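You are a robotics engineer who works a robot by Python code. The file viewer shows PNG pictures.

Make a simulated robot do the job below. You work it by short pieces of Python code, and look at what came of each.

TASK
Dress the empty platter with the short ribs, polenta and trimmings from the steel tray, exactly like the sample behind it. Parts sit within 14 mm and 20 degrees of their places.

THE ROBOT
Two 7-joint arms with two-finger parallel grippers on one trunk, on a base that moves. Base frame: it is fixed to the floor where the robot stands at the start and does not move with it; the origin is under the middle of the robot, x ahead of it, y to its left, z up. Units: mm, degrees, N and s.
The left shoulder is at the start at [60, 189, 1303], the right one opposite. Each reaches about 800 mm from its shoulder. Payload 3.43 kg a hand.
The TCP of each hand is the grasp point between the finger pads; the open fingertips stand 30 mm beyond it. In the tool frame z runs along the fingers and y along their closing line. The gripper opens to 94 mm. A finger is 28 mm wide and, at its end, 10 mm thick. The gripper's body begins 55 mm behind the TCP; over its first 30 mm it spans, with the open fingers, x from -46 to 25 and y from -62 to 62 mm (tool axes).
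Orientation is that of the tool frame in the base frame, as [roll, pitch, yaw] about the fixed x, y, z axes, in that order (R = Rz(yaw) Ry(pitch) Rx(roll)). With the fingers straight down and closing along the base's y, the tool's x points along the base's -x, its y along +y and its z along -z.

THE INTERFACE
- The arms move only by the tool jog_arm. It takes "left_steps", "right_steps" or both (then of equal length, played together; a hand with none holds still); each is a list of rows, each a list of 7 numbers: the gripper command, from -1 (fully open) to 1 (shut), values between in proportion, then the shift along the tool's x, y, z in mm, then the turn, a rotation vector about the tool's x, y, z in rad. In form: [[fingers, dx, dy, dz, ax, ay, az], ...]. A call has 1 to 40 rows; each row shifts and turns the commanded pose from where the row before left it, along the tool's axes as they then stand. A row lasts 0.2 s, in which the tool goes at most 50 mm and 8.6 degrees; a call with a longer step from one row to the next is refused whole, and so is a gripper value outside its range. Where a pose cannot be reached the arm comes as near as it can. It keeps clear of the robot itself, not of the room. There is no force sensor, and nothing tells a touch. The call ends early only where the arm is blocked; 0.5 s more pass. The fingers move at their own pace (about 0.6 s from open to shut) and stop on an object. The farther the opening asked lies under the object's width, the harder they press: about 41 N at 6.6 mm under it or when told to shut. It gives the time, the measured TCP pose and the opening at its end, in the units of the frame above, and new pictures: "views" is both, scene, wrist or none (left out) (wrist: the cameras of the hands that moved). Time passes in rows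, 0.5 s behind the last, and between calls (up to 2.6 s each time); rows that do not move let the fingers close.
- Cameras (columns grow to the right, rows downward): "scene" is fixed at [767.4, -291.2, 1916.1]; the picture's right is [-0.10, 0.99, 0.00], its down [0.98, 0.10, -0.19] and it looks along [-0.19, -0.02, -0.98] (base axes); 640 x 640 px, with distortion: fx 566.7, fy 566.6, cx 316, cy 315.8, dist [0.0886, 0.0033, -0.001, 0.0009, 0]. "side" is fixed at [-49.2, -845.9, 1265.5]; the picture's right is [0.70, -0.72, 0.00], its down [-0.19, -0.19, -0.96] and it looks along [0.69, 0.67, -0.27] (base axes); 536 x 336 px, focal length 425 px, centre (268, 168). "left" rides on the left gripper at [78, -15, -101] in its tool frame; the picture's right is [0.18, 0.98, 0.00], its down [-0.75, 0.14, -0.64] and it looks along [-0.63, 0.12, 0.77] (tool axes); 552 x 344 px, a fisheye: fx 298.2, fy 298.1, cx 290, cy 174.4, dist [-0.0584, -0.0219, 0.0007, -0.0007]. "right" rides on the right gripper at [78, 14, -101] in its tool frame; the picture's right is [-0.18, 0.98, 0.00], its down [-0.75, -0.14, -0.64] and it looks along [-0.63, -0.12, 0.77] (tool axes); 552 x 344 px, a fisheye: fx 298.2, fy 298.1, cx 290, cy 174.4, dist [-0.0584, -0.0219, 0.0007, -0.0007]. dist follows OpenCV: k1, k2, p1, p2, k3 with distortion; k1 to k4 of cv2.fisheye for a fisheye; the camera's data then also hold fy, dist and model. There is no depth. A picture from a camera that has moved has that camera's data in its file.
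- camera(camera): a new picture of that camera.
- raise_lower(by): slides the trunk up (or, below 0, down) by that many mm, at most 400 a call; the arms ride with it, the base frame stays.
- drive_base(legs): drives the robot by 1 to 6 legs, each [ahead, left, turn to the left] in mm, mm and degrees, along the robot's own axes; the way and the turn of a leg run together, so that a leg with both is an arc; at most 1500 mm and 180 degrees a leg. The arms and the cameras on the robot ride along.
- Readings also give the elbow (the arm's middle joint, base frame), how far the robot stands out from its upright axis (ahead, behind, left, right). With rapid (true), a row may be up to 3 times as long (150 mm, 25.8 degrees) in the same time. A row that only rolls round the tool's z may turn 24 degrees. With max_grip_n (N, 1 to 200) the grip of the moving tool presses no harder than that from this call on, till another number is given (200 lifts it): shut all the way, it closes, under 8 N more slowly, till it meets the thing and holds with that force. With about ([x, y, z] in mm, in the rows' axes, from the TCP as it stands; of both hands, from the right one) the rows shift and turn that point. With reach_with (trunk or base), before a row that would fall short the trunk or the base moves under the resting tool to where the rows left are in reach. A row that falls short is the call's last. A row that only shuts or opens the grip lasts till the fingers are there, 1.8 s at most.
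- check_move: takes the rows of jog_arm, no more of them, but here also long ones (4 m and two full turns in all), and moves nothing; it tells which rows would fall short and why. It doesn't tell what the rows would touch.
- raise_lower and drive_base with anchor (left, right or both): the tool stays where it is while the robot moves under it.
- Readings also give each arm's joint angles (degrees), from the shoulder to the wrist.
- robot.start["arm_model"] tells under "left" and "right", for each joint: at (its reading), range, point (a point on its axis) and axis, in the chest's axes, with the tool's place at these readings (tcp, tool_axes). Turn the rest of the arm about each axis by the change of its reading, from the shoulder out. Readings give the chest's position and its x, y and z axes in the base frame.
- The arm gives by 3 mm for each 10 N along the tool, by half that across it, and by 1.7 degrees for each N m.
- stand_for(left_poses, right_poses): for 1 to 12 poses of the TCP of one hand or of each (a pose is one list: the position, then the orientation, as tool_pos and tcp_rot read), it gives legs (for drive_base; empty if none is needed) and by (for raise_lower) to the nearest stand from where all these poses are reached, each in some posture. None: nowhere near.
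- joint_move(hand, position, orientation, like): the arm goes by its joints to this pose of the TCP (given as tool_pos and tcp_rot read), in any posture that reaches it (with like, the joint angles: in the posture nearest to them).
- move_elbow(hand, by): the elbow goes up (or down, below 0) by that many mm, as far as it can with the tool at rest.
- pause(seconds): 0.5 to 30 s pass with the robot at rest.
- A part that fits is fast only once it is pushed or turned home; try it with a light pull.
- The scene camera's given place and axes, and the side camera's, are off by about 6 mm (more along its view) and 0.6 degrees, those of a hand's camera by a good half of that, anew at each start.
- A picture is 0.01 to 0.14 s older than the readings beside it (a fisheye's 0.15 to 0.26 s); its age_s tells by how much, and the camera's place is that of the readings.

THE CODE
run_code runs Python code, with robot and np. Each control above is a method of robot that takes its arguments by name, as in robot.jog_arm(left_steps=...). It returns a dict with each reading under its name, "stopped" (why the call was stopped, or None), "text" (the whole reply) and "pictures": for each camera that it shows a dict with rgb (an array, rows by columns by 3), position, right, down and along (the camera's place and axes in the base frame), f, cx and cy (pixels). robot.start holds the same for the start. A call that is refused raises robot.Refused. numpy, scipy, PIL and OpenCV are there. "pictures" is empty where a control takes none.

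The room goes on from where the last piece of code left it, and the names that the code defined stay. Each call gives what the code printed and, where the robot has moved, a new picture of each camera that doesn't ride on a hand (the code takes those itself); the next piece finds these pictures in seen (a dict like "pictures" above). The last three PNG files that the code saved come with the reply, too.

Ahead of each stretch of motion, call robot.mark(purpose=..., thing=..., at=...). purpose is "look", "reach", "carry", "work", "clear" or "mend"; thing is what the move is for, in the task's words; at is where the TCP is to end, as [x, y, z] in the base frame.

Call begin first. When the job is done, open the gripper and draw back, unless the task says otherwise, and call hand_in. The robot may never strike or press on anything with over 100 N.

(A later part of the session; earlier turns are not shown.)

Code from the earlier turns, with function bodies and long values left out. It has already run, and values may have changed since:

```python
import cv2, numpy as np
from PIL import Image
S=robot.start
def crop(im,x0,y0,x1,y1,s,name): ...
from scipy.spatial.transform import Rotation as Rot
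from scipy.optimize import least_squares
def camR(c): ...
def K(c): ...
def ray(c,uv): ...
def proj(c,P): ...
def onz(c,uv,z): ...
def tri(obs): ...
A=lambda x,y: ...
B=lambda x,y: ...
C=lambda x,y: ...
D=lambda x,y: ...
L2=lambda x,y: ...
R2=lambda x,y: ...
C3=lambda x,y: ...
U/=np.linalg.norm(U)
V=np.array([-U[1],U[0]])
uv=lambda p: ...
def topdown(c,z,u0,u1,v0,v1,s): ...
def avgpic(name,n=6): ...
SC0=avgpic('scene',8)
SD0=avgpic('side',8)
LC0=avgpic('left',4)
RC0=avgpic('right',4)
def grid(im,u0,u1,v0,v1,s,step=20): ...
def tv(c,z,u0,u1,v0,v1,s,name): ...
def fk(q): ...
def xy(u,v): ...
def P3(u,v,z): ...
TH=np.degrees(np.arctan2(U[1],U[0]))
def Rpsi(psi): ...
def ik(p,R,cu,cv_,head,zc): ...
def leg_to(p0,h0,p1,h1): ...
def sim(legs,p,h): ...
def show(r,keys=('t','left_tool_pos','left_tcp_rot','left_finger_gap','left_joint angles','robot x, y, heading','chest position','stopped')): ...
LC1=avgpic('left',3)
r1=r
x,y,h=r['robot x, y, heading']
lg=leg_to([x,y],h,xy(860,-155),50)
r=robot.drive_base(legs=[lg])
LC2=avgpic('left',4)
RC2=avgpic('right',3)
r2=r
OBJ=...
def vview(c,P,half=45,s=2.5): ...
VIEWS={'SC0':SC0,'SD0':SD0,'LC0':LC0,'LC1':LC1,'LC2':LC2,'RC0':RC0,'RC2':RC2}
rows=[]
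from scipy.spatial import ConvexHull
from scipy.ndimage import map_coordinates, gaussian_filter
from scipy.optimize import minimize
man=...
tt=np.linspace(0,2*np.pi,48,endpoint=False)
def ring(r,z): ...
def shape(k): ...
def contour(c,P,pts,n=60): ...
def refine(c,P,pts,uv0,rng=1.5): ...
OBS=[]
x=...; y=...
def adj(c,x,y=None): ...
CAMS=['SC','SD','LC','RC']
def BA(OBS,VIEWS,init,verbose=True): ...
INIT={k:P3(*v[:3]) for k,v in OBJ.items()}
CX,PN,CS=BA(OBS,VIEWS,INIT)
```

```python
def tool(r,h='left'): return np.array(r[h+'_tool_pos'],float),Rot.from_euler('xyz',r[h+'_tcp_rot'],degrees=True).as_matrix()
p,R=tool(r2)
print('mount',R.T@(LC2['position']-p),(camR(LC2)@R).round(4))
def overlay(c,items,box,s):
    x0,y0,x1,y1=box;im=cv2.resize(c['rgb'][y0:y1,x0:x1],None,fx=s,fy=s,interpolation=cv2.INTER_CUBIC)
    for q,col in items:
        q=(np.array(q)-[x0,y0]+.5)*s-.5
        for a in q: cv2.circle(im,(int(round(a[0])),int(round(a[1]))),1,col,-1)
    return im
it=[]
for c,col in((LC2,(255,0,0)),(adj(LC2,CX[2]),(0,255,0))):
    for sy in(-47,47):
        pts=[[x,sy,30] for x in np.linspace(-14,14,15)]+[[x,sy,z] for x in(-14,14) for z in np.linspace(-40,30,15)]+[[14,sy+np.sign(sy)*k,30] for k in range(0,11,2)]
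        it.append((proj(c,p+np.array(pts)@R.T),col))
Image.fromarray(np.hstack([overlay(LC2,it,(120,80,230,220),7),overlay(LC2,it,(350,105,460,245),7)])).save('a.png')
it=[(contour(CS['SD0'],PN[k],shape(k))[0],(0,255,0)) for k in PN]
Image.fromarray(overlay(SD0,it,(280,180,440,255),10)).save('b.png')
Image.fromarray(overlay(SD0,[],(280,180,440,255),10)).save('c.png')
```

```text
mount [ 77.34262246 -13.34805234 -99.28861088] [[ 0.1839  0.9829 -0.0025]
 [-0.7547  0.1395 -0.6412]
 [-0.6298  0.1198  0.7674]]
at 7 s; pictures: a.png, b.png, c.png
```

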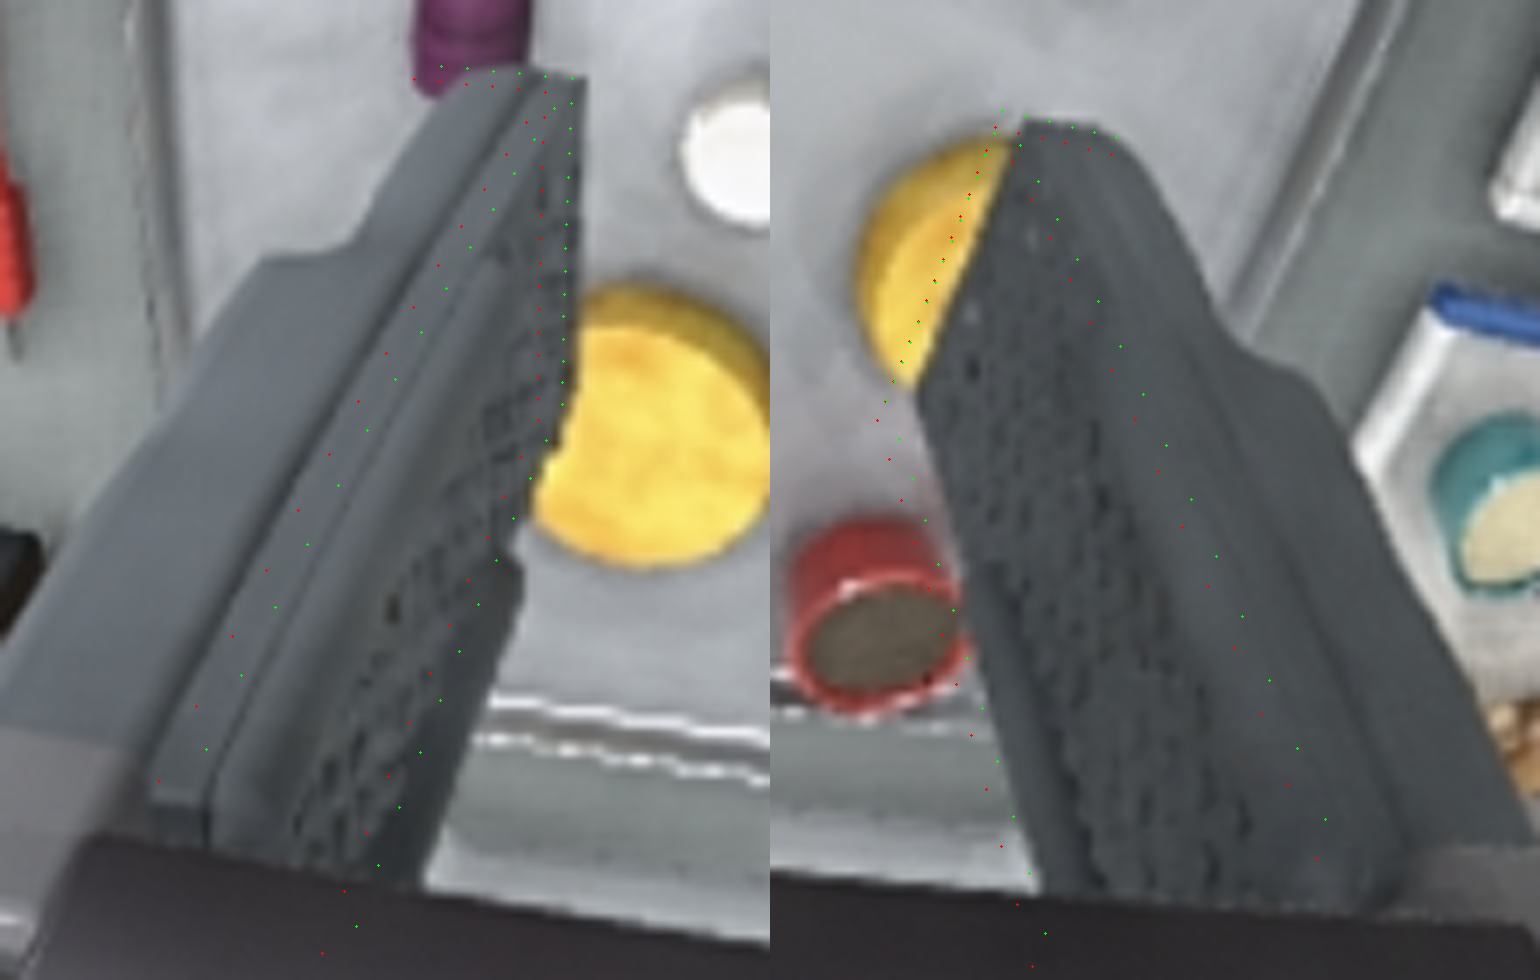

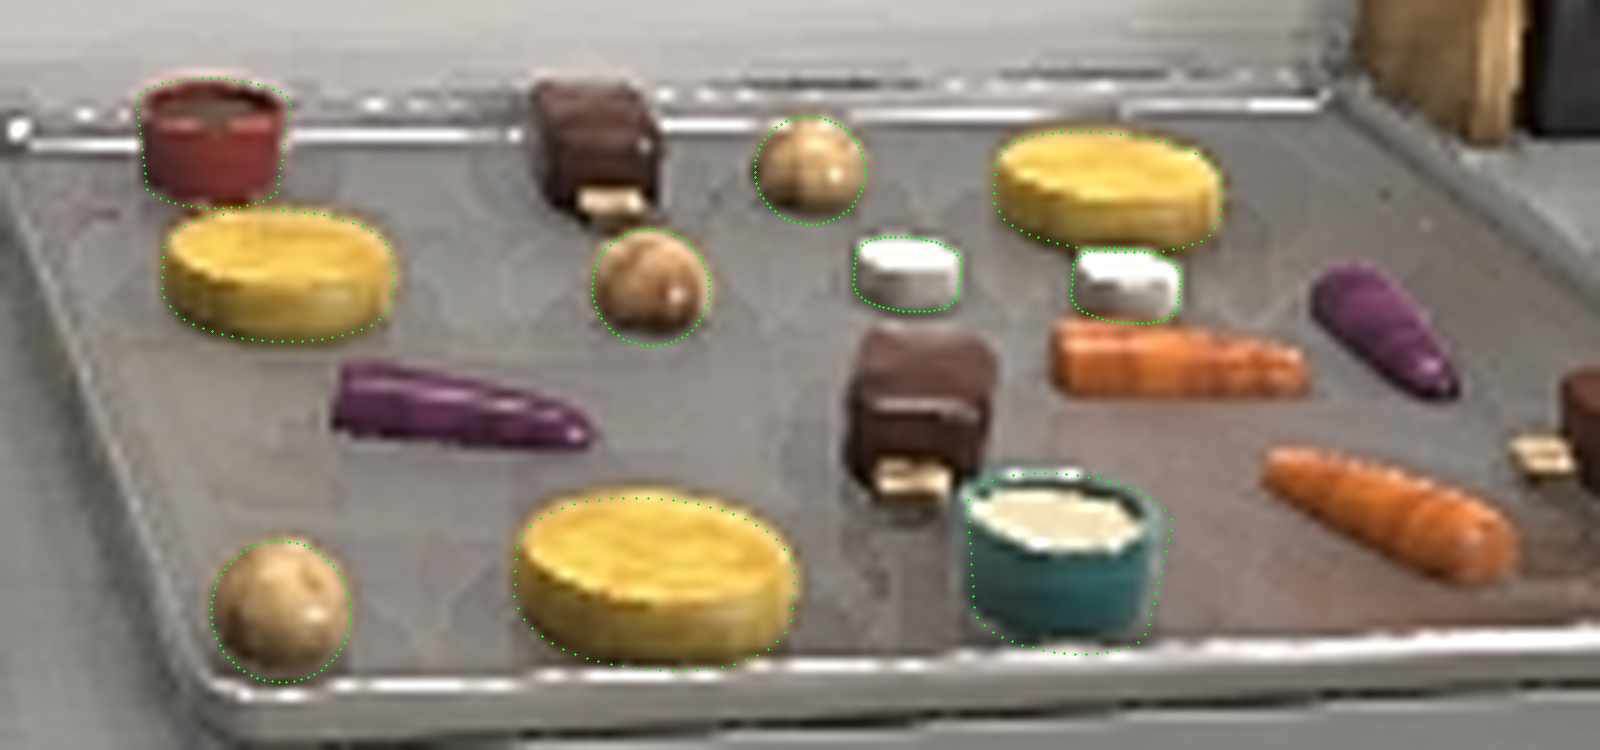

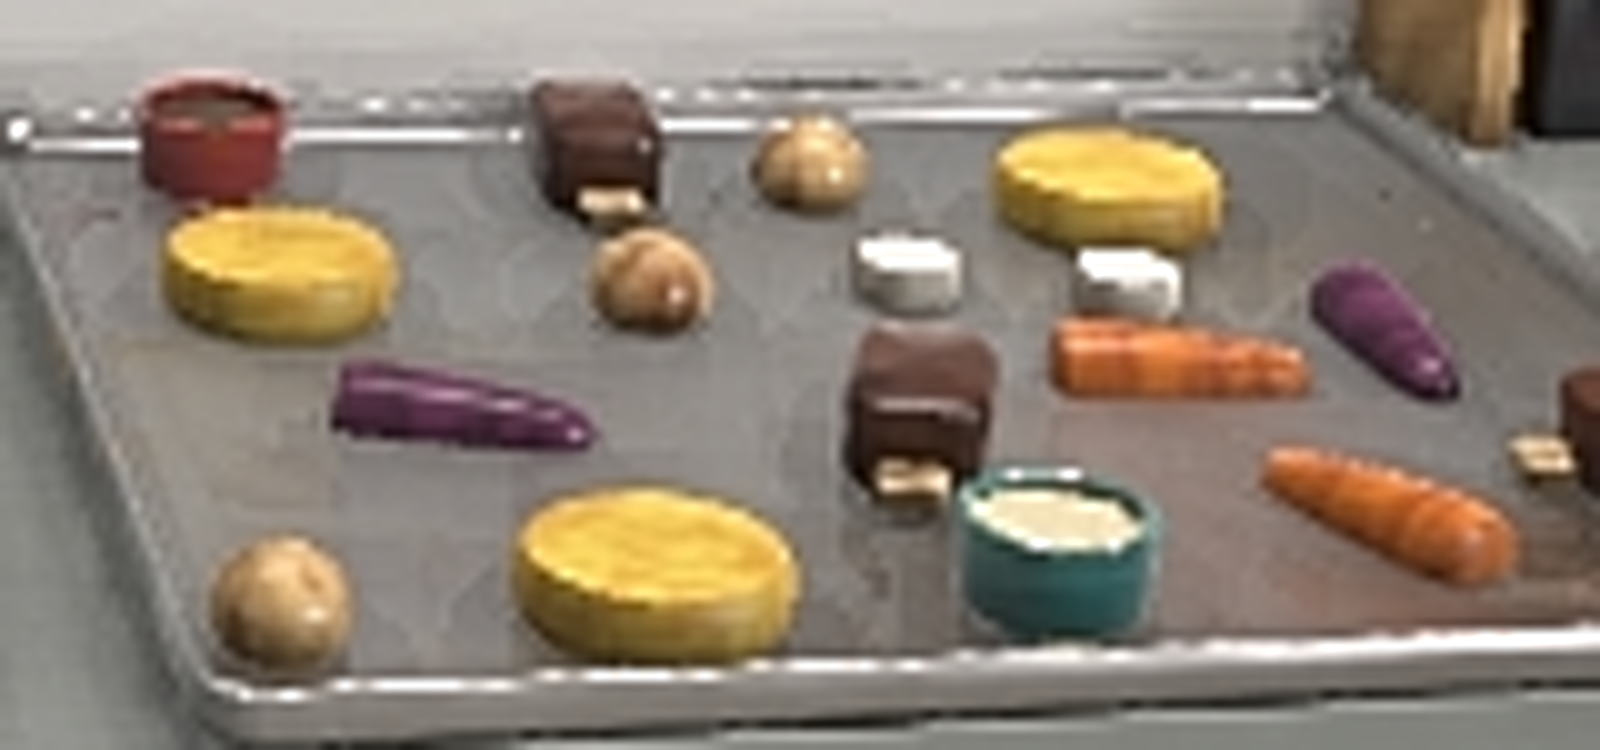

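```python
MP=np.array([78.,-15,-101])
ms=[];mr=[]
for c,rr in((LC0,S),(LC1,r1),(LC2,r2)):
    p,R=tool(rr);ms.append(R.T@(c['position']-p));mr.append(camR(c)@R)
print(np.round(ms,1));MR=Rot.from_matrix(np.array(mr)).mean().as_matrix()
TC=dict(LC2);TC['position']=MP;TC['right'],TC['down'],TC['along']=MR
FOBS=np.array([[586/7+120-.43,78/7+80-.43],[577/7+120-.43,385/7+80-.43],[253/7+350-.43,120/7+105-.43],[147/7+350-.43,392/7+105-.43]])
def BA(OBS,VIEWS,init,verbose=True):
    keys=sorted({o[1] for o in OBS});hv=[v for v in VIEWS if v[:2] in('LC','RC') and any(o[0]==v for o in OBS)]
    n0=24+6*len(hv)+3
    sig=np.r_[[4,4,8,.45,.45,.45]*2,[2.2,2.2,4,.27,.27,.27]*2,[.6,.6,.6,.1,.1,.1]*len(hv),2,.6,.4]
    def cams(x): return {v:adj(VIEWS[v],x[6*CAMS.index(v[:2]):][:6],x[24+6*hv.index(v):][:6] if v in hv else None) for v in VIEWS}
    byv={v:[o for o in OBS if o[0]==v] for v in VIEWS}
    def f(x):
        cs=cams(x);P=x[n0:].reshape(-1,3);res=[x[:n0]/sig];w,dz,dy=x[n0-3:n0]
        F=np.array([[a*(13+w),b*(47+dy),30+dz] for b in(-1,1) for a in(1,-1)])
        res.append(((proj(adj(TC,x[12:18]),F)-FOBS)/0.7).ravel())
        for v,ol in byv.items():
            if ol: res.append(((proj(cs[v],P[[keys.index(o[1]) for o in ol]])-np.array([o[2] for o in ol]))/np.array([o[3] for o in ol])[:,None]).ravel())
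        for g in (['on1','on2','on3'],['p1','p2','p3'],['w1','w2','w3'],['teal','red'],['s_on1','s_on2','s_on3']):
            z=np.array([P[keys.index(k),2] for k in g if k in keys]);res.append((z-z.mean())/0.4)
        return np.concatenate(res)
    x0=np.r_[np.zeros(n0),np.concatenate([init[k] for k in keys])]
    s=least_squares(f,x0,loss='soft_l1',f_scale=2);x=s.x;cov=np.linalg.inv(s.jac.T@s.jac);sd=np.sqrt(np.diag(cov))
    Pn={k:x[n0+3*i:][:3] for i,k in enumerate(keys)};cs=cams(x)
    if verbose:
        print('cost',round(s.cost,1),len(s.fun),'finger',x[n0-3:n0].round(2))
        for i,k in enumerate(CAMS):print(k,x[6*i:6*i+6].round(2),sd[6*i:6*i+6].round(2))
        for i,k in enumerate(keys):print(k,uv(Pn[k]),sd[n0+3*i:][:3].round(1))
        print('big',[(o[0],o[1],(proj(cs[o[0]],Pn[o[1]])[0]-o[2]).round(1)) for o in OBS if np.abs(proj(cs[o[0]],Pn[o[1]])[0]-o[2]).max()>2.2*o[3]])
    return x[:24].reshape(4,6),Pn,cs
# onion in slanted views: flat bottom biases it, so weigh those less
OBS=[(a,b,c,(0.9 if ('on' in b and a in('SD0',)) else 0.6 if 'on' in b and a!='SC0' else 1.2 if b in('teal','red') else d)) for a,b,c,d in OBS]
CX,PN,CS=BA(OBS,VIEWS,PN)

# ---- motion library (table frame: u right, v away, z up; psi = heading of -tool x)
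def psi_of(R): return (np.degrees(np.arctan2(-R[1,0],-R[0,0]))-TH)
def toolfrom(c):
    c=dict(c);R=camR(c).T@MR;R=Rot.from_matrix(R).as_matrix();return np.array(c['position'])-R@MP,R
pa,Ra=tool(r2);pb,Rb=toolfrom(LC2)
ST={'p':(pa+pb)/2,'R':Rot.from_matrix([Ra,Rb]).mean().as_matrix(),'gap':94.}
ST['psi']=psi_of(ST['R'])
gcmd=lambda gap:float(np.clip(1-gap/47,-1,1))
def UV(p): return np.array([p[:2]@U,p[:2]@V,p[2]])
def bez(pts,rad):
    out=[pts[0]]
    for i in range(1,len(pts)-1):
        a,b,c=pts[i-1:i+2];l1=np.linalg.norm(b-a);l2_=np.linalg.norm(c-b)
        ra=rad[i-1];r1_=min(ra[0],l1*(1 if i==1 else .5));r2_=min(ra[1],l2_*(1 if i==len(pts)-2 else .5))
        s=b+(a-b)/l1*r1_;e=b+(c-b)/l2_*r2_
        out+= [(1-t)**2*s+2*t*(1-t)*b+t*t*e for t in np.linspace(0,1,25)]
    out.append(pts[-1]);out=np.array(out)
    s=np.r_[0,np.cumsum(np.linalg.norm(np.diff(out,axis=0),axis=1))];t=np.linspace(0,s[-1],max(int(s[-1]*2),20))
    return np.stack([np.interp(t,s,out[:,i]) for i in range(3)],1),t
def plan(way,psi,gap=None,rad=None,v0=14,v1=7,vmax=47,acc=14,fr=(0,1),gfr=(0.05,0.6)):
    pts=[UV(ST['p'])]+[np.array(w,float) for w in way]
    Q,s=bez(pts,rad or [(40,60)]*(len(pts)-2));L=s[-1]
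    h=np.r_[0,np.cumsum(np.linalg.norm(np.diff(Q[:,:2],axis=0),axis=1))]
    hh=h/h[-1] if h[-1]>25 else s/L
    f=np.clip((hh-fr[0])/(fr[1]-fr[0]),0,1);f=0.5*f+0.5*f*f*(3-2*f)
    dpsi=psi-ST['psi'];ang=np.abs(np.gradient(f*dpsi,s))
    v=np.minimum(np.minimum(np.sqrt(v0**2*.4+2*acc*s),np.sqrt(v1**2*.4+2*acc*.6*(L-s))),np.minimum(vmax,8.2/np.maximum(ang,1e-6)))
    T=np.r_[0,np.cumsum(np.diff(s)/(0.5*(v[1:]+v[:-1])))];n=max(1,int(np.ceil(T[-1])))
    si=np.interp(np.linspace(0,T[-1],n+1)[1:],T,s)
    tilt=Rot.from_matrix(Rpsi(ST['psi']).T@ST['R']).as_rotvec();g0=ST['gap'];g1=g0 if gap is None else gap
    poses=[]
    for x in si:
        q=[np.interp(x,s,Q[:,i]) for i in range(3)];ps=ST['psi']+dpsi*np.interp(x,s,f)
        g=g0+(g1-g0)*np.clip((np.interp(x,s,hh)-gfr[0])/(gfr[1]-gfr[0]),0,1)
        poses.append((P3(*q),Rpsi(ps)@Rot.from_rotvec(tilt*(1-x/L)).as_matrix(),ps,g1 if g!=g0 else g0))
    return poses
def rows_of(poses):
    p,R=ST['p'],ST['R'];rows=[]
    for q,Rq,ps,g in poses:
        rows.append([gcmd(g)]+[float(a) for a in R.T@(q-p)]+[float(a) for a in Rot.from_matrix(R.T@Rq).as_rotvec()]);p,R=q,Rq
    return rows
def hold(gap,poses=None):
    q=poses[-1] if poses else (ST['p'],ST['R'],ST['psi'],0);return [(q[0],q[1],q[2],gap)]
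LOG=[]
def run(poses,**kw):
    global r
    rows=rows_of(poses);r=robot.jog_arm(left_steps=rows,**kw)
    q,Rq,ps,g=poses[-1];ST.update(p=q,R=Rq,psi=ps,gap=g)
    p,R=tool(r);e=UV(p)-UV(q);er=np.degrees(Rot.from_matrix(R@Rq.T).as_rotvec());LOG.append((UV(q),e,er))
    print(f"n={len(rows)} t={r['t']} cmd",UV(q).round(1),round(ps,1),'err',e.round(1),er.round(1),'gap',r['left_finger_gap'],'chest z',r['chest position'][2],'stopped',r['stopped'])
    if r['stopped']: print(r['text']);raise RuntimeError('stopped')
    return r
def mark(purpose,thing,at): robot.mark(purpose=purpose,thing=thing,at=[round(float(a),1) for a in P3(*at)])
def hand(name,n=3):
    c=avgpic('left',n);VIEWS[name]=c;return c
def big(c,name='a.png',s=2): Image.fromarray(cv2.resize(c['rgb'],None,fx=s,fy=s,interpolation=cv2.INTER_CUBIC)).save(name)
t=UV(PN['p3'])
ps=plan([(t[0],t[1],1010),(t[0],t[1],955)],90,gap=80,rad=[(120,45)])
print(np.round(rows_of(ps),2));print(robot.check_move(left_steps=rows_of(ps))['text'])
```

```text
[[  77.1  -13.9 -100.6]
 [  78.9  -13.4 -100.8]
 [  77.3  -13.3  -99.3]]
cost 11.9 185 finger [ 0.08 -0.12  0.26]
SC [1.13 1.17 5.4  0.25 0.   0.1 ] [3.41 3.63 2.48 0.2  0.18 0.14]
SD [-0.08  3.56 -6.05  0.47 -0.14 -0.03] [2.99 3.44 3.67 0.19 0.16 0.2 ]
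LC [-1.14  1.31  0.52  0.07  0.03 -0.07] [0.45 0.71 1.33 0.21 0.13 0.12]
RC [ 1.3  -0.24  3.81  0.1   0.04  0.08] [1.61 1.69 2.35 0.19 0.18 0.16]
on1 [671.9 120.6 868.6] [1.  1.  1.6]
on2 [800.5 293.7 868.6] [1.  1.2 1.6]
on3 [867.6 374.2 868.6] [1.1 1.3 1.6]
p1 [753.7 125.4 869.1] [1.  1.  1.7]
p2 [708.3 312.1 869. ] [1.1 1.2 1.7]
p3 [941.6 349.3 869.1] [1.3 1.3 1.7]
red [707.1 399.1 873.5] [1.5 2.1 2.3]
s_on1 [439.8 337.8 872.9] [1.2 1.  1.9]
s_on2 [385.8 417.7 872.9] [1.3 1.2 2. ]
s_on3 [494.  418.  872.9] [1.3 1.3 2. ]
teal [840.6 115.4 873.5] [1.9 1.7 2.3]
w1 [1002.8   99.8  867.5] [1.2 1.2 1.7]
w2 [869.6 300.1 867.3] [1.  1.2 1.7]
w3 [922.2 286.5 867.3] [1.  1.1 1.7]
big []
[[ -0.7  -11.53  -5.97   6.38   0.    -0.    -0.  ]
 [ -0.7  -21.35 -11.06  11.83   0.    -0.    -0.  ]
 [ -0.7  -31.1  -16.13  17.29   0.    -0.    -0.  ]
 [ -0.7  -33.81 -17.58  20.97   0.    -0.    -0.  ]
 [ -0.7  -27.2  -14.19  21.4    0.    -0.    -0.  ]
 [ -0.7  -18.89  -9.88  21.08   0.    -0.    -0.  ]
 [ -0.7   -9.77  -5.12  19.64   0.    -0.    -0.  ]
 [ -0.7   -1.94  -1.02  15.01   0.    -0.    -0.  ]
 [ -0.7   -0.    -0.     7.85   0.    -0.    -0.  ]]
every row is in reach
at 7 s; pictures: scene, side
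```

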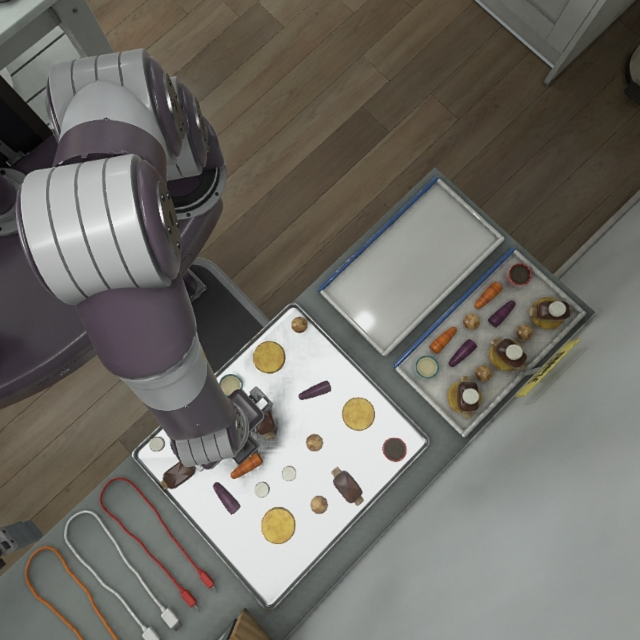

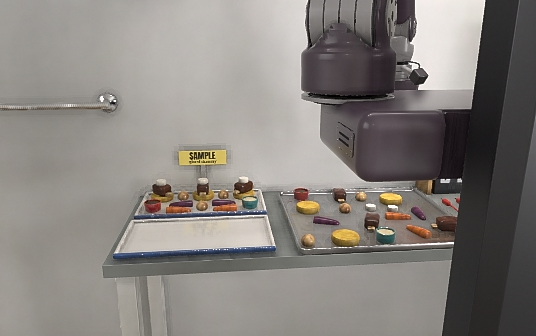

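```python
mark('reach','polenta',(t[0],t[1],895))
run(ps);c=hand('LC3',4);r3=r
ca=adj(c,CX[2])
it=[(contour(ca,PN[k],shape(k))[0],(255,0,0)) for k in('p3','w2','w3','on3','on2','p2','red')]
Image.fromarray(overlay(ca,it,(0,0,552,260),3)).save('a.png')
```

```text
n=9 t=10.3 cmd [941.6 349.3 955. ] 90.0 err [-2.9 -1.   1.1] [-0.2 -0.1  0.1] gap 79.7 chest z 1302.5 stopped None
at 10 s; pictures: scene, side, a.png
```

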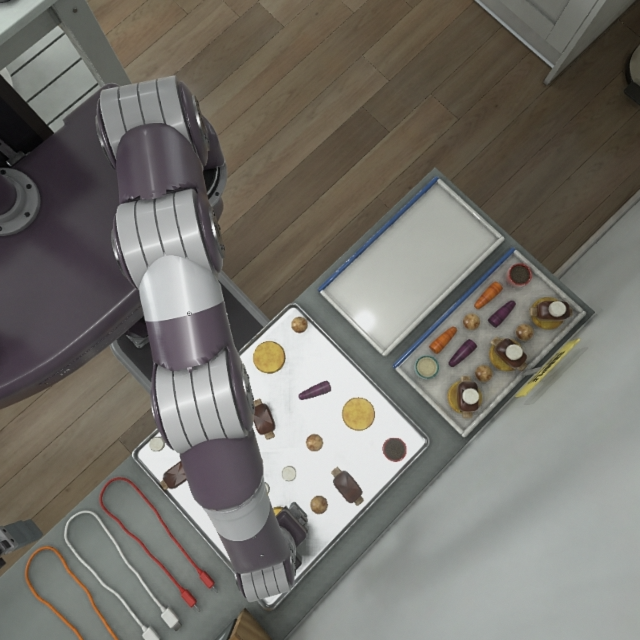

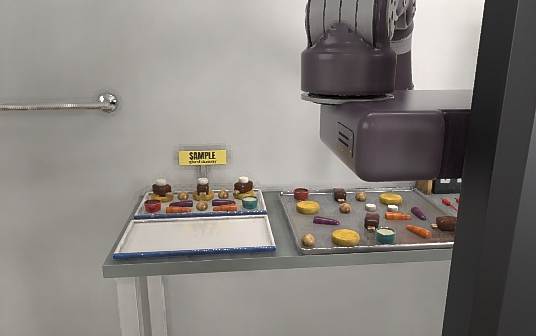

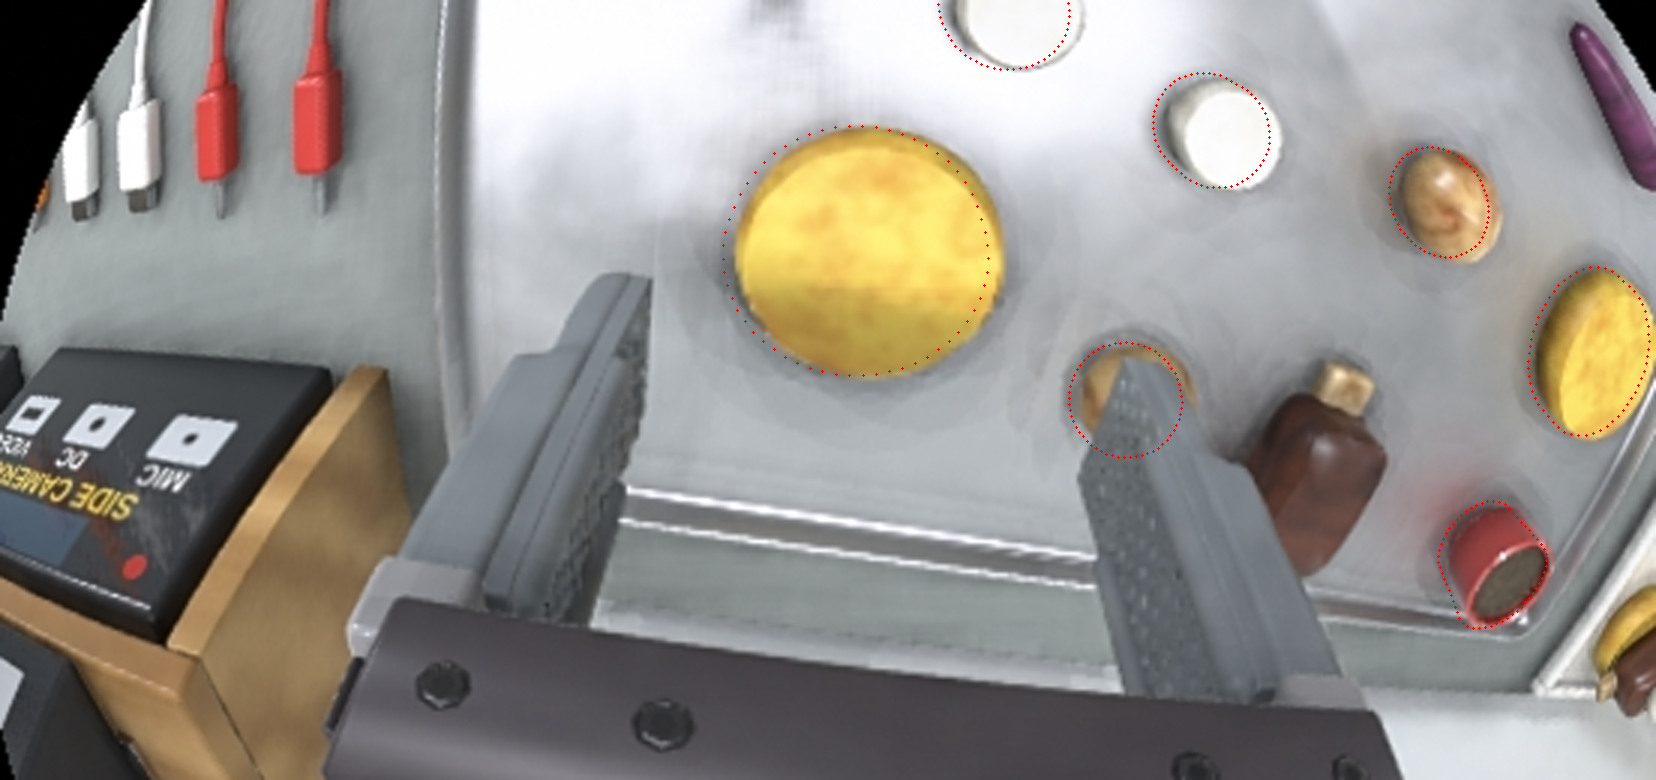

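```python
print(UV(toolfrom(c)[0]).round(1),UV(tool(r)[0]).round(1))
def cmdcam(c,p=None,R=None):
    p=ST['p'] if p is None else p;R=ST['R'] if R is None else R
    c=dict(c);c['position']=p+R@MP;c['right'],c['down'],c['along']=MR@R.T;c['cmd']=True;return c
VIEWS['LC3']=cmdcam(c);VIEWS['LC2']=cmdcam(LC2,(pa+pb)/2,Rot.from_matrix([Ra,Rb]).mean().as_matrix())
def hand(name,n=3):
    c=cmdcam(avgpic('left',n));VIEWS[name]=c;return adj(c,CX[2])
def addobs(name,ks,rng=3,sig=0.6):
    ca=adj(VIEWS[name],CX[2]);it=[]
    for k in ks:
        u0=proj(ca,PN[k])[0];u1,xx=refine(ca,PN[k],shape(k),u0,rng);print(k,xx.round(2),end='; ')
        OBS.append((name,k,u1,sig*(2 if 'on' in k or k in('red','teal') else 1)))
        q=contour(ca,PN[k],shape(k))[0];it.append((u1+(q-u0)*(1+xx[2]),(255,0,0)))
    return it
it=addobs('LC3',['p3','w2','on2','p2','red'])
import inspect
def BA(OBS,VIEWS,init,verbose=True):
    keys=sorted({o[1] for o in OBS});hv=[v for v in VIEWS if v[:2] in('LC','RC') and any(o[0]==v for o in OBS)]
    n0=24+6*len(hv)+3
    sig=np.r_[[4,4,8,.45,.45,.45]*2,[2.2,2.2,4,.27,.27,.27]*2,np.concatenate([[.6,.6,.6,.12,.12,.12] if VIEWS[v].get('cmd') else [1.6,1.6,1.3,.15,.15,.15] for v in hv]),2,.6,.4]
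    def cams(x): return {v:adj(VIEWS[v],x[6*CAMS.index(v[:2]):][:6],x[24+6*hv.index(v):][:6] if v in hv else None) for v in VIEWS if v in hv or v[0]=='S'}
    byv={v:[o for o in OBS if o[0]==v] for v in VIEWS}
    def f(x):
        cs=cams(x);P=x[n0:].reshape(-1,3);res=[x[:n0]/sig];w,dz,dy=x[n0-3:n0]
        F=np.array([[a*(13+w),b*(47+dy),30+dz] for b in(-1,1) for a in(1,-1)])
        res.append(((proj(adj(TC,x[12:18]),F)-FOBS)/0.7).ravel())
        for v,ol in byv.items():
            if ol: res.append(((proj(cs[v],P[[keys.index(o[1]) for o in ol]])-np.array([o[2] for o in ol]))/np.array([o[3] for o in ol])[:,None]).ravel())
        for g in (['on1','on2','on3'],['p1','p2','p3'],['w1','w2','w3'],['teal','red'],['s_on1','s_on2','s_on3'],['eFL','eFR','eBL','eBR','sFL','sFR','sBL','sBR']):
            z=np.array([P[keys.index(k),2] for k in g if k in keys])
            if len(z): res.append((z-z.mean())/0.5)
        return np.concatenate(res)
    x0=np.r_[np.zeros(n0),np.concatenate([init[k] for k in keys])]
    s=least_squares(f,x0,loss='soft_l1',f_scale=2);x=s.x;cov=np.linalg.inv(s.jac.T@s.jac);sd=np.sqrt(np.diag(cov))
    Pn={k:x[n0+3*i:][:3] for i,k in enumerate(keys)};cs=cams(x)
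    if verbose:
        print('\ncost',round(s.cost,1),len(s.fun),'finger',x[n0-3:n0].round(2))
        for i,k in enumerate(CAMS):print(k,x[6*i:6*i+6].round(2),sd[6*i:6*i+6].round(2))
        for i,k in enumerate(hv):print(k,x[24+6*i:][:6].round(2))
        for i,k in enumerate(keys):print(k,uv(Pn[k]),sd[n0+3*i:][:3].round(1))
        print('big',[(o[0],o[1],(proj(cs[o[0]],Pn[o[1]])[0]-o[2]).round(1)) for o in OBS if np.abs(proj(cs[o[0]],Pn[o[1]])[0]-o[2]).max()>2.2*o[3]])
    return x[:24].reshape(4,6),Pn,cs
CX,PN,CS=BA(OBS,VIEWS,PN)
Image.fromarray(overlay(c,it,(0,0,552,260),3)).save('a.png')
tv(CS['SC0'],872,260,620,70,490,3.5,'b.png')
tv(CS['SC0'],870,630,1070,60,460,3.5,'c.png')
```

```text
[936.5 348.8 954.7] [938.7 348.2 956.1]
p3 [-2.51 -0.13  0.01]; w2 [-0.58  1.01 -0.07]; on2 [0.33 0.61 0.01]; p2 [0.1  1.21 0.01]; red [ 0.18  1.75 -0.03]; 
cost 11.1 201 finger [ 0.07 -0.09  0.18]
SC [0.91 1.06 4.36 0.3  0.01 0.07] [3.42 3.64 2.54 0.2  0.19 0.14]
SD [-0.19  2.98 -6.53  0.47 -0.18  0.02] [3.01 3.37 3.82 0.18 0.16 0.2 ]
LC [-1.    1.01  0.79  0.16  0.06  0.02] [0.45 0.68 1.3  0.2  0.13 0.12]
RC [0.67 0.13 3.38 0.13 0.05 0.03] [1.64 1.73 2.58 0.2  0.18 0.19]
LC0 [-0.53 -0.28  0.19  0.   -0.01  0.07]
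LC1 [ 0.32 -0.37  0.01 -0.09 -0.06  0.12]
LC2 [ 0.09  0.1   0.29 -0.04  0.06 -0.07]
RC0 [ 0.57  0.3   0.39 -0.01  0.07 -0.02]
RC2 [-0.07 -0.11 -0.63  0.05  0.01  0.02]
LC3 [-0.11 -0.03 -0.2   0.03  0.01 -0.04]
on1 [672.9 120.8 869. ] [1.  1.  1.5]
on2 [801.5 294.  869.2] [0.9 1.  1.6]
on3 [868.6 374.7 869.2] [1.  1.1 1.6]
p1 [754.6 125.7 869.6] [1.  1.  1.6]
p2 [709.2 312.6 869.5] [1.  1.1 1.6]
p3 [943.2 349.4 869.4] [0.9 0.9 1.6]
red [707.9 399.5 874.4] [1.3 1.9 2. ]
s_on1 [440.5 338.3 872.8] [1.3 1.3 1.9]
s_on2 [386.5 418.3 872.8] [1.4 1.4 2. ]
s_on3 [494.8 418.5 872.8] [1.4 1.4 2. ]
teal [841.6 115.6 874.4] [1.8 1.6 2.1]
w1 [1003.8  100.   868.2] [1.1 1.1 1.7]
w2 [870.6 300.6 867.9] [0.8 0.9 1.6]
w3 [923.2 286.8 867.9] [0.9 1.  1.6]
big []
at 10 s; pictures: a.png, b.png, c.png
```

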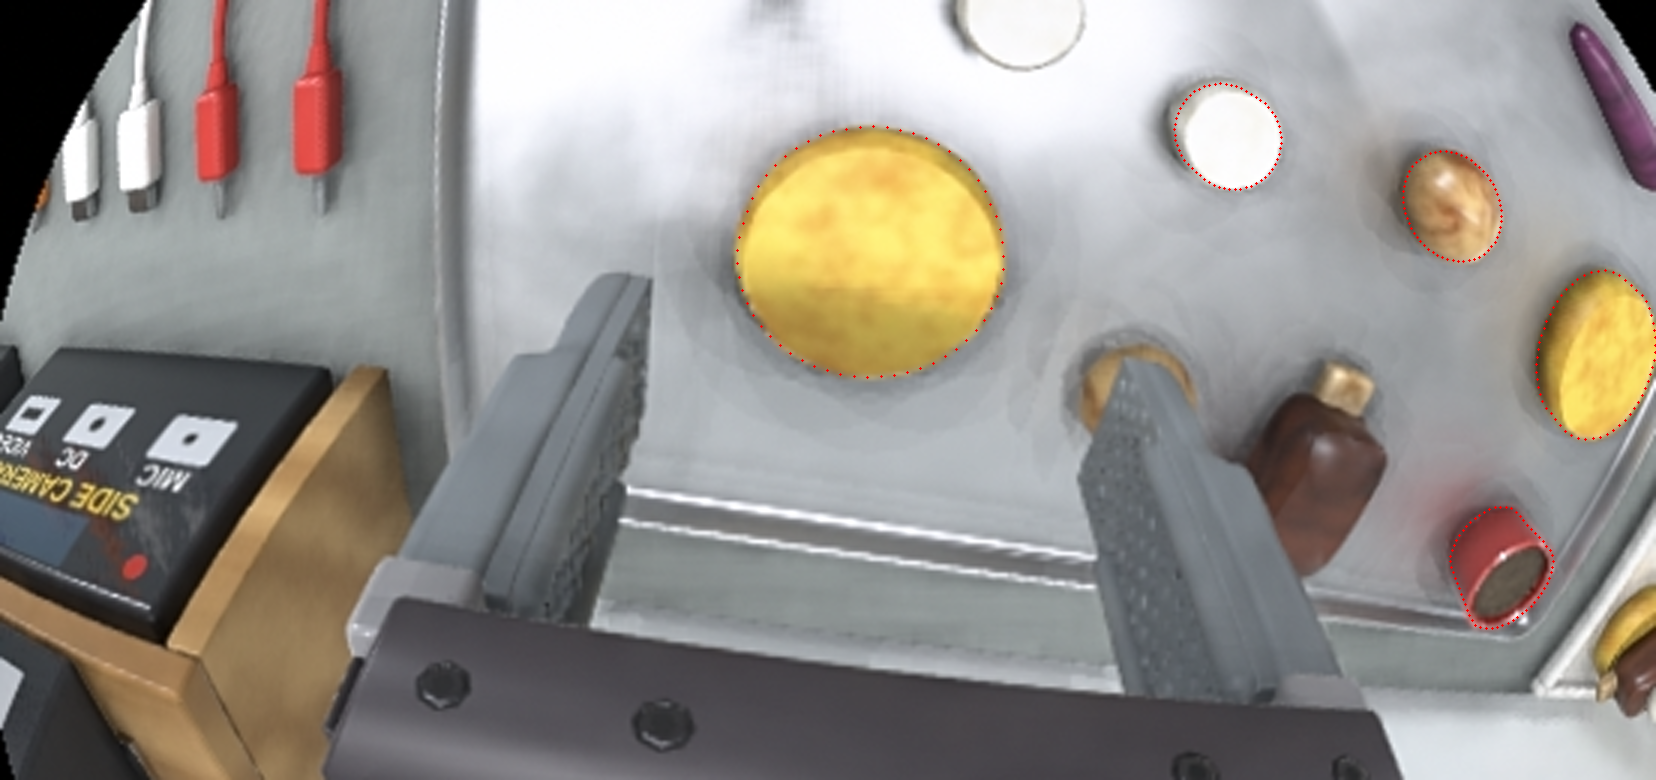

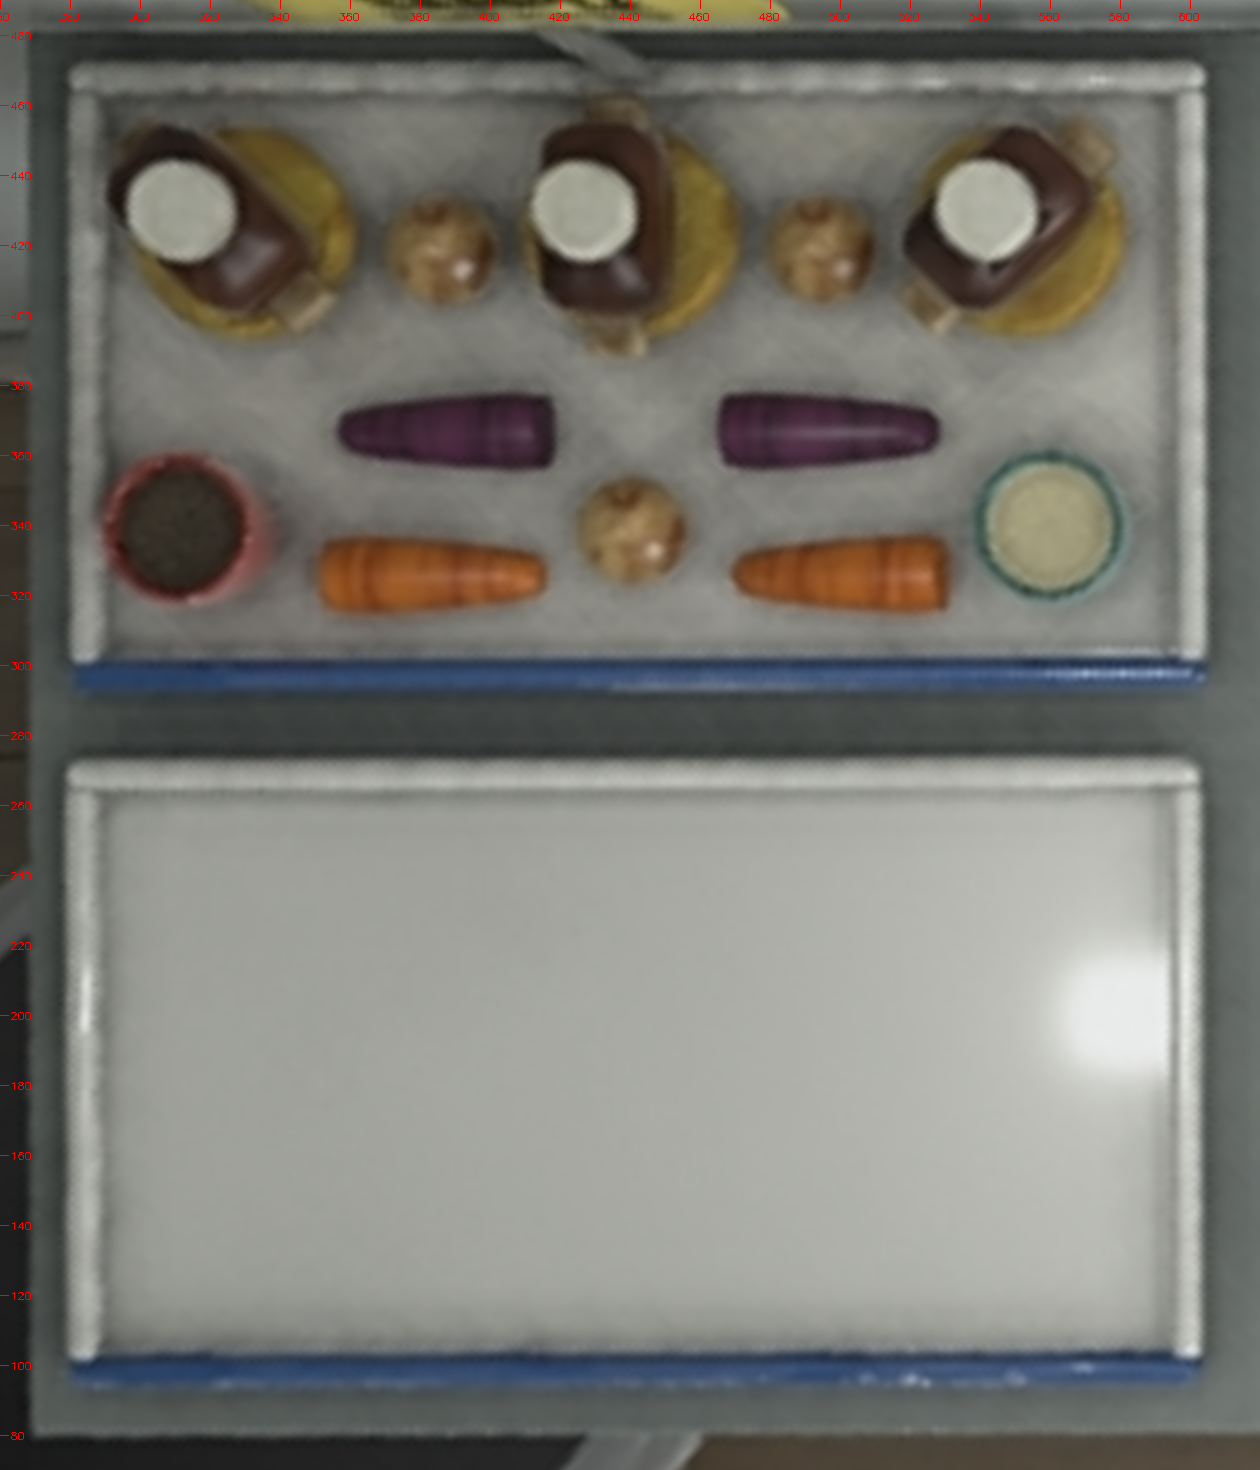

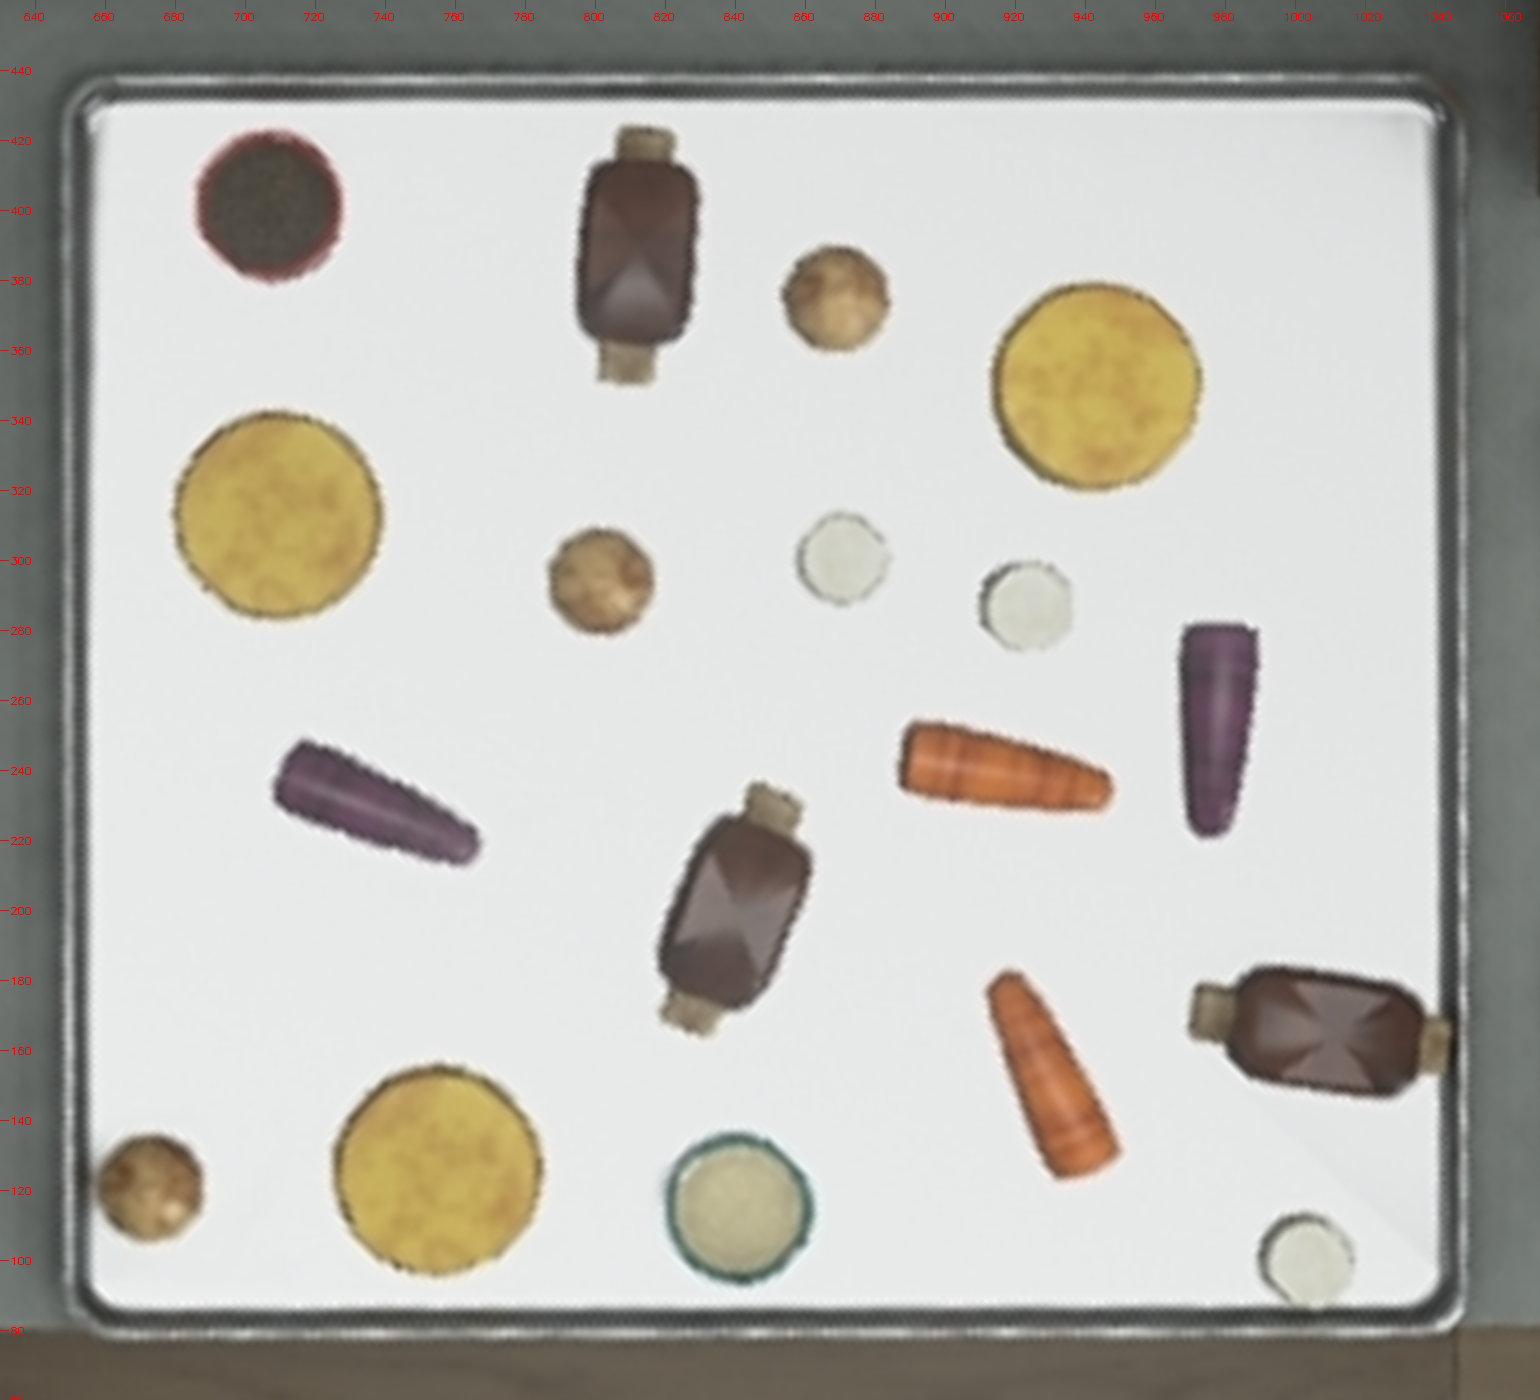

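```python
def rimpts(cu,cv_,z,a=157.7,b=85.1):
    return np.array([P3(cu+x,cv_+y,z) for x in np.linspace(-a,a,60) for y in(-b,b)]+[P3(cu+x,cv_+y,z) for y in np.linspace(-b,b,35) for x in(-a,a)])
def items(c,z): return [(proj(c,rimpts(441.5,183.7,z)),(255,0,0)),(proj(c,rimpts(442.7,382.7,z)),(255,0,0))]
def stackpts(u,v,ang,F):
    out=[(P3(u,v,F+7.5),shape('p')),(P3(u,v,F+15+28+5.5),shape('w'))]
    Rz=Rot.from_euler('z',ang+TH,degrees=True).as_matrix()
    out.append((P3(u,v,F+15),RIB@Rz.T));return out
RIB=np.array([[sx*x,sy*y,z] for sx in(-1,1) for sy in(-1,1) for x,y in((26,10),(21,16.5)) for z in(2,26)]+[[sx*22,sy*12,z] for sx in(-1,1) for sy in(-1,1) for z in(0,28)],float)
def sitems(c,F=866):
    it=[]
    for u,ang in((332,135),(440.5,90),(549,45)):
        for P,pts in stackpts(u,422,ang,F): it.append((contour(c,P,pts,50)[0],(0,255,0)))
    for u in(318.5,562.5): it.append((contour(c,P3(u,338.5,F+12),shape('c'),40)[0],(0,255,0)))
    return it
Image.fromarray(overlay(CS['LC0'],items(CS['LC0'],872)+sitems(CS['LC0']),(70,0,390,230),5)).save('a.png')
Image.fromarray(overlay(CS['SD0'],items(CS['SD0'],872)+sitems(CS['SD0']),(105,170,285,270),9)).save('b.png')
Image.fromarray(overlay(CS['SC0'],items(CS['SC0'],872)+sitems(CS['SC0']),(385,240,595,445),6)).save('c.png')
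```

```text
at 10 s; pictures: a.png, b.png, c.png
```

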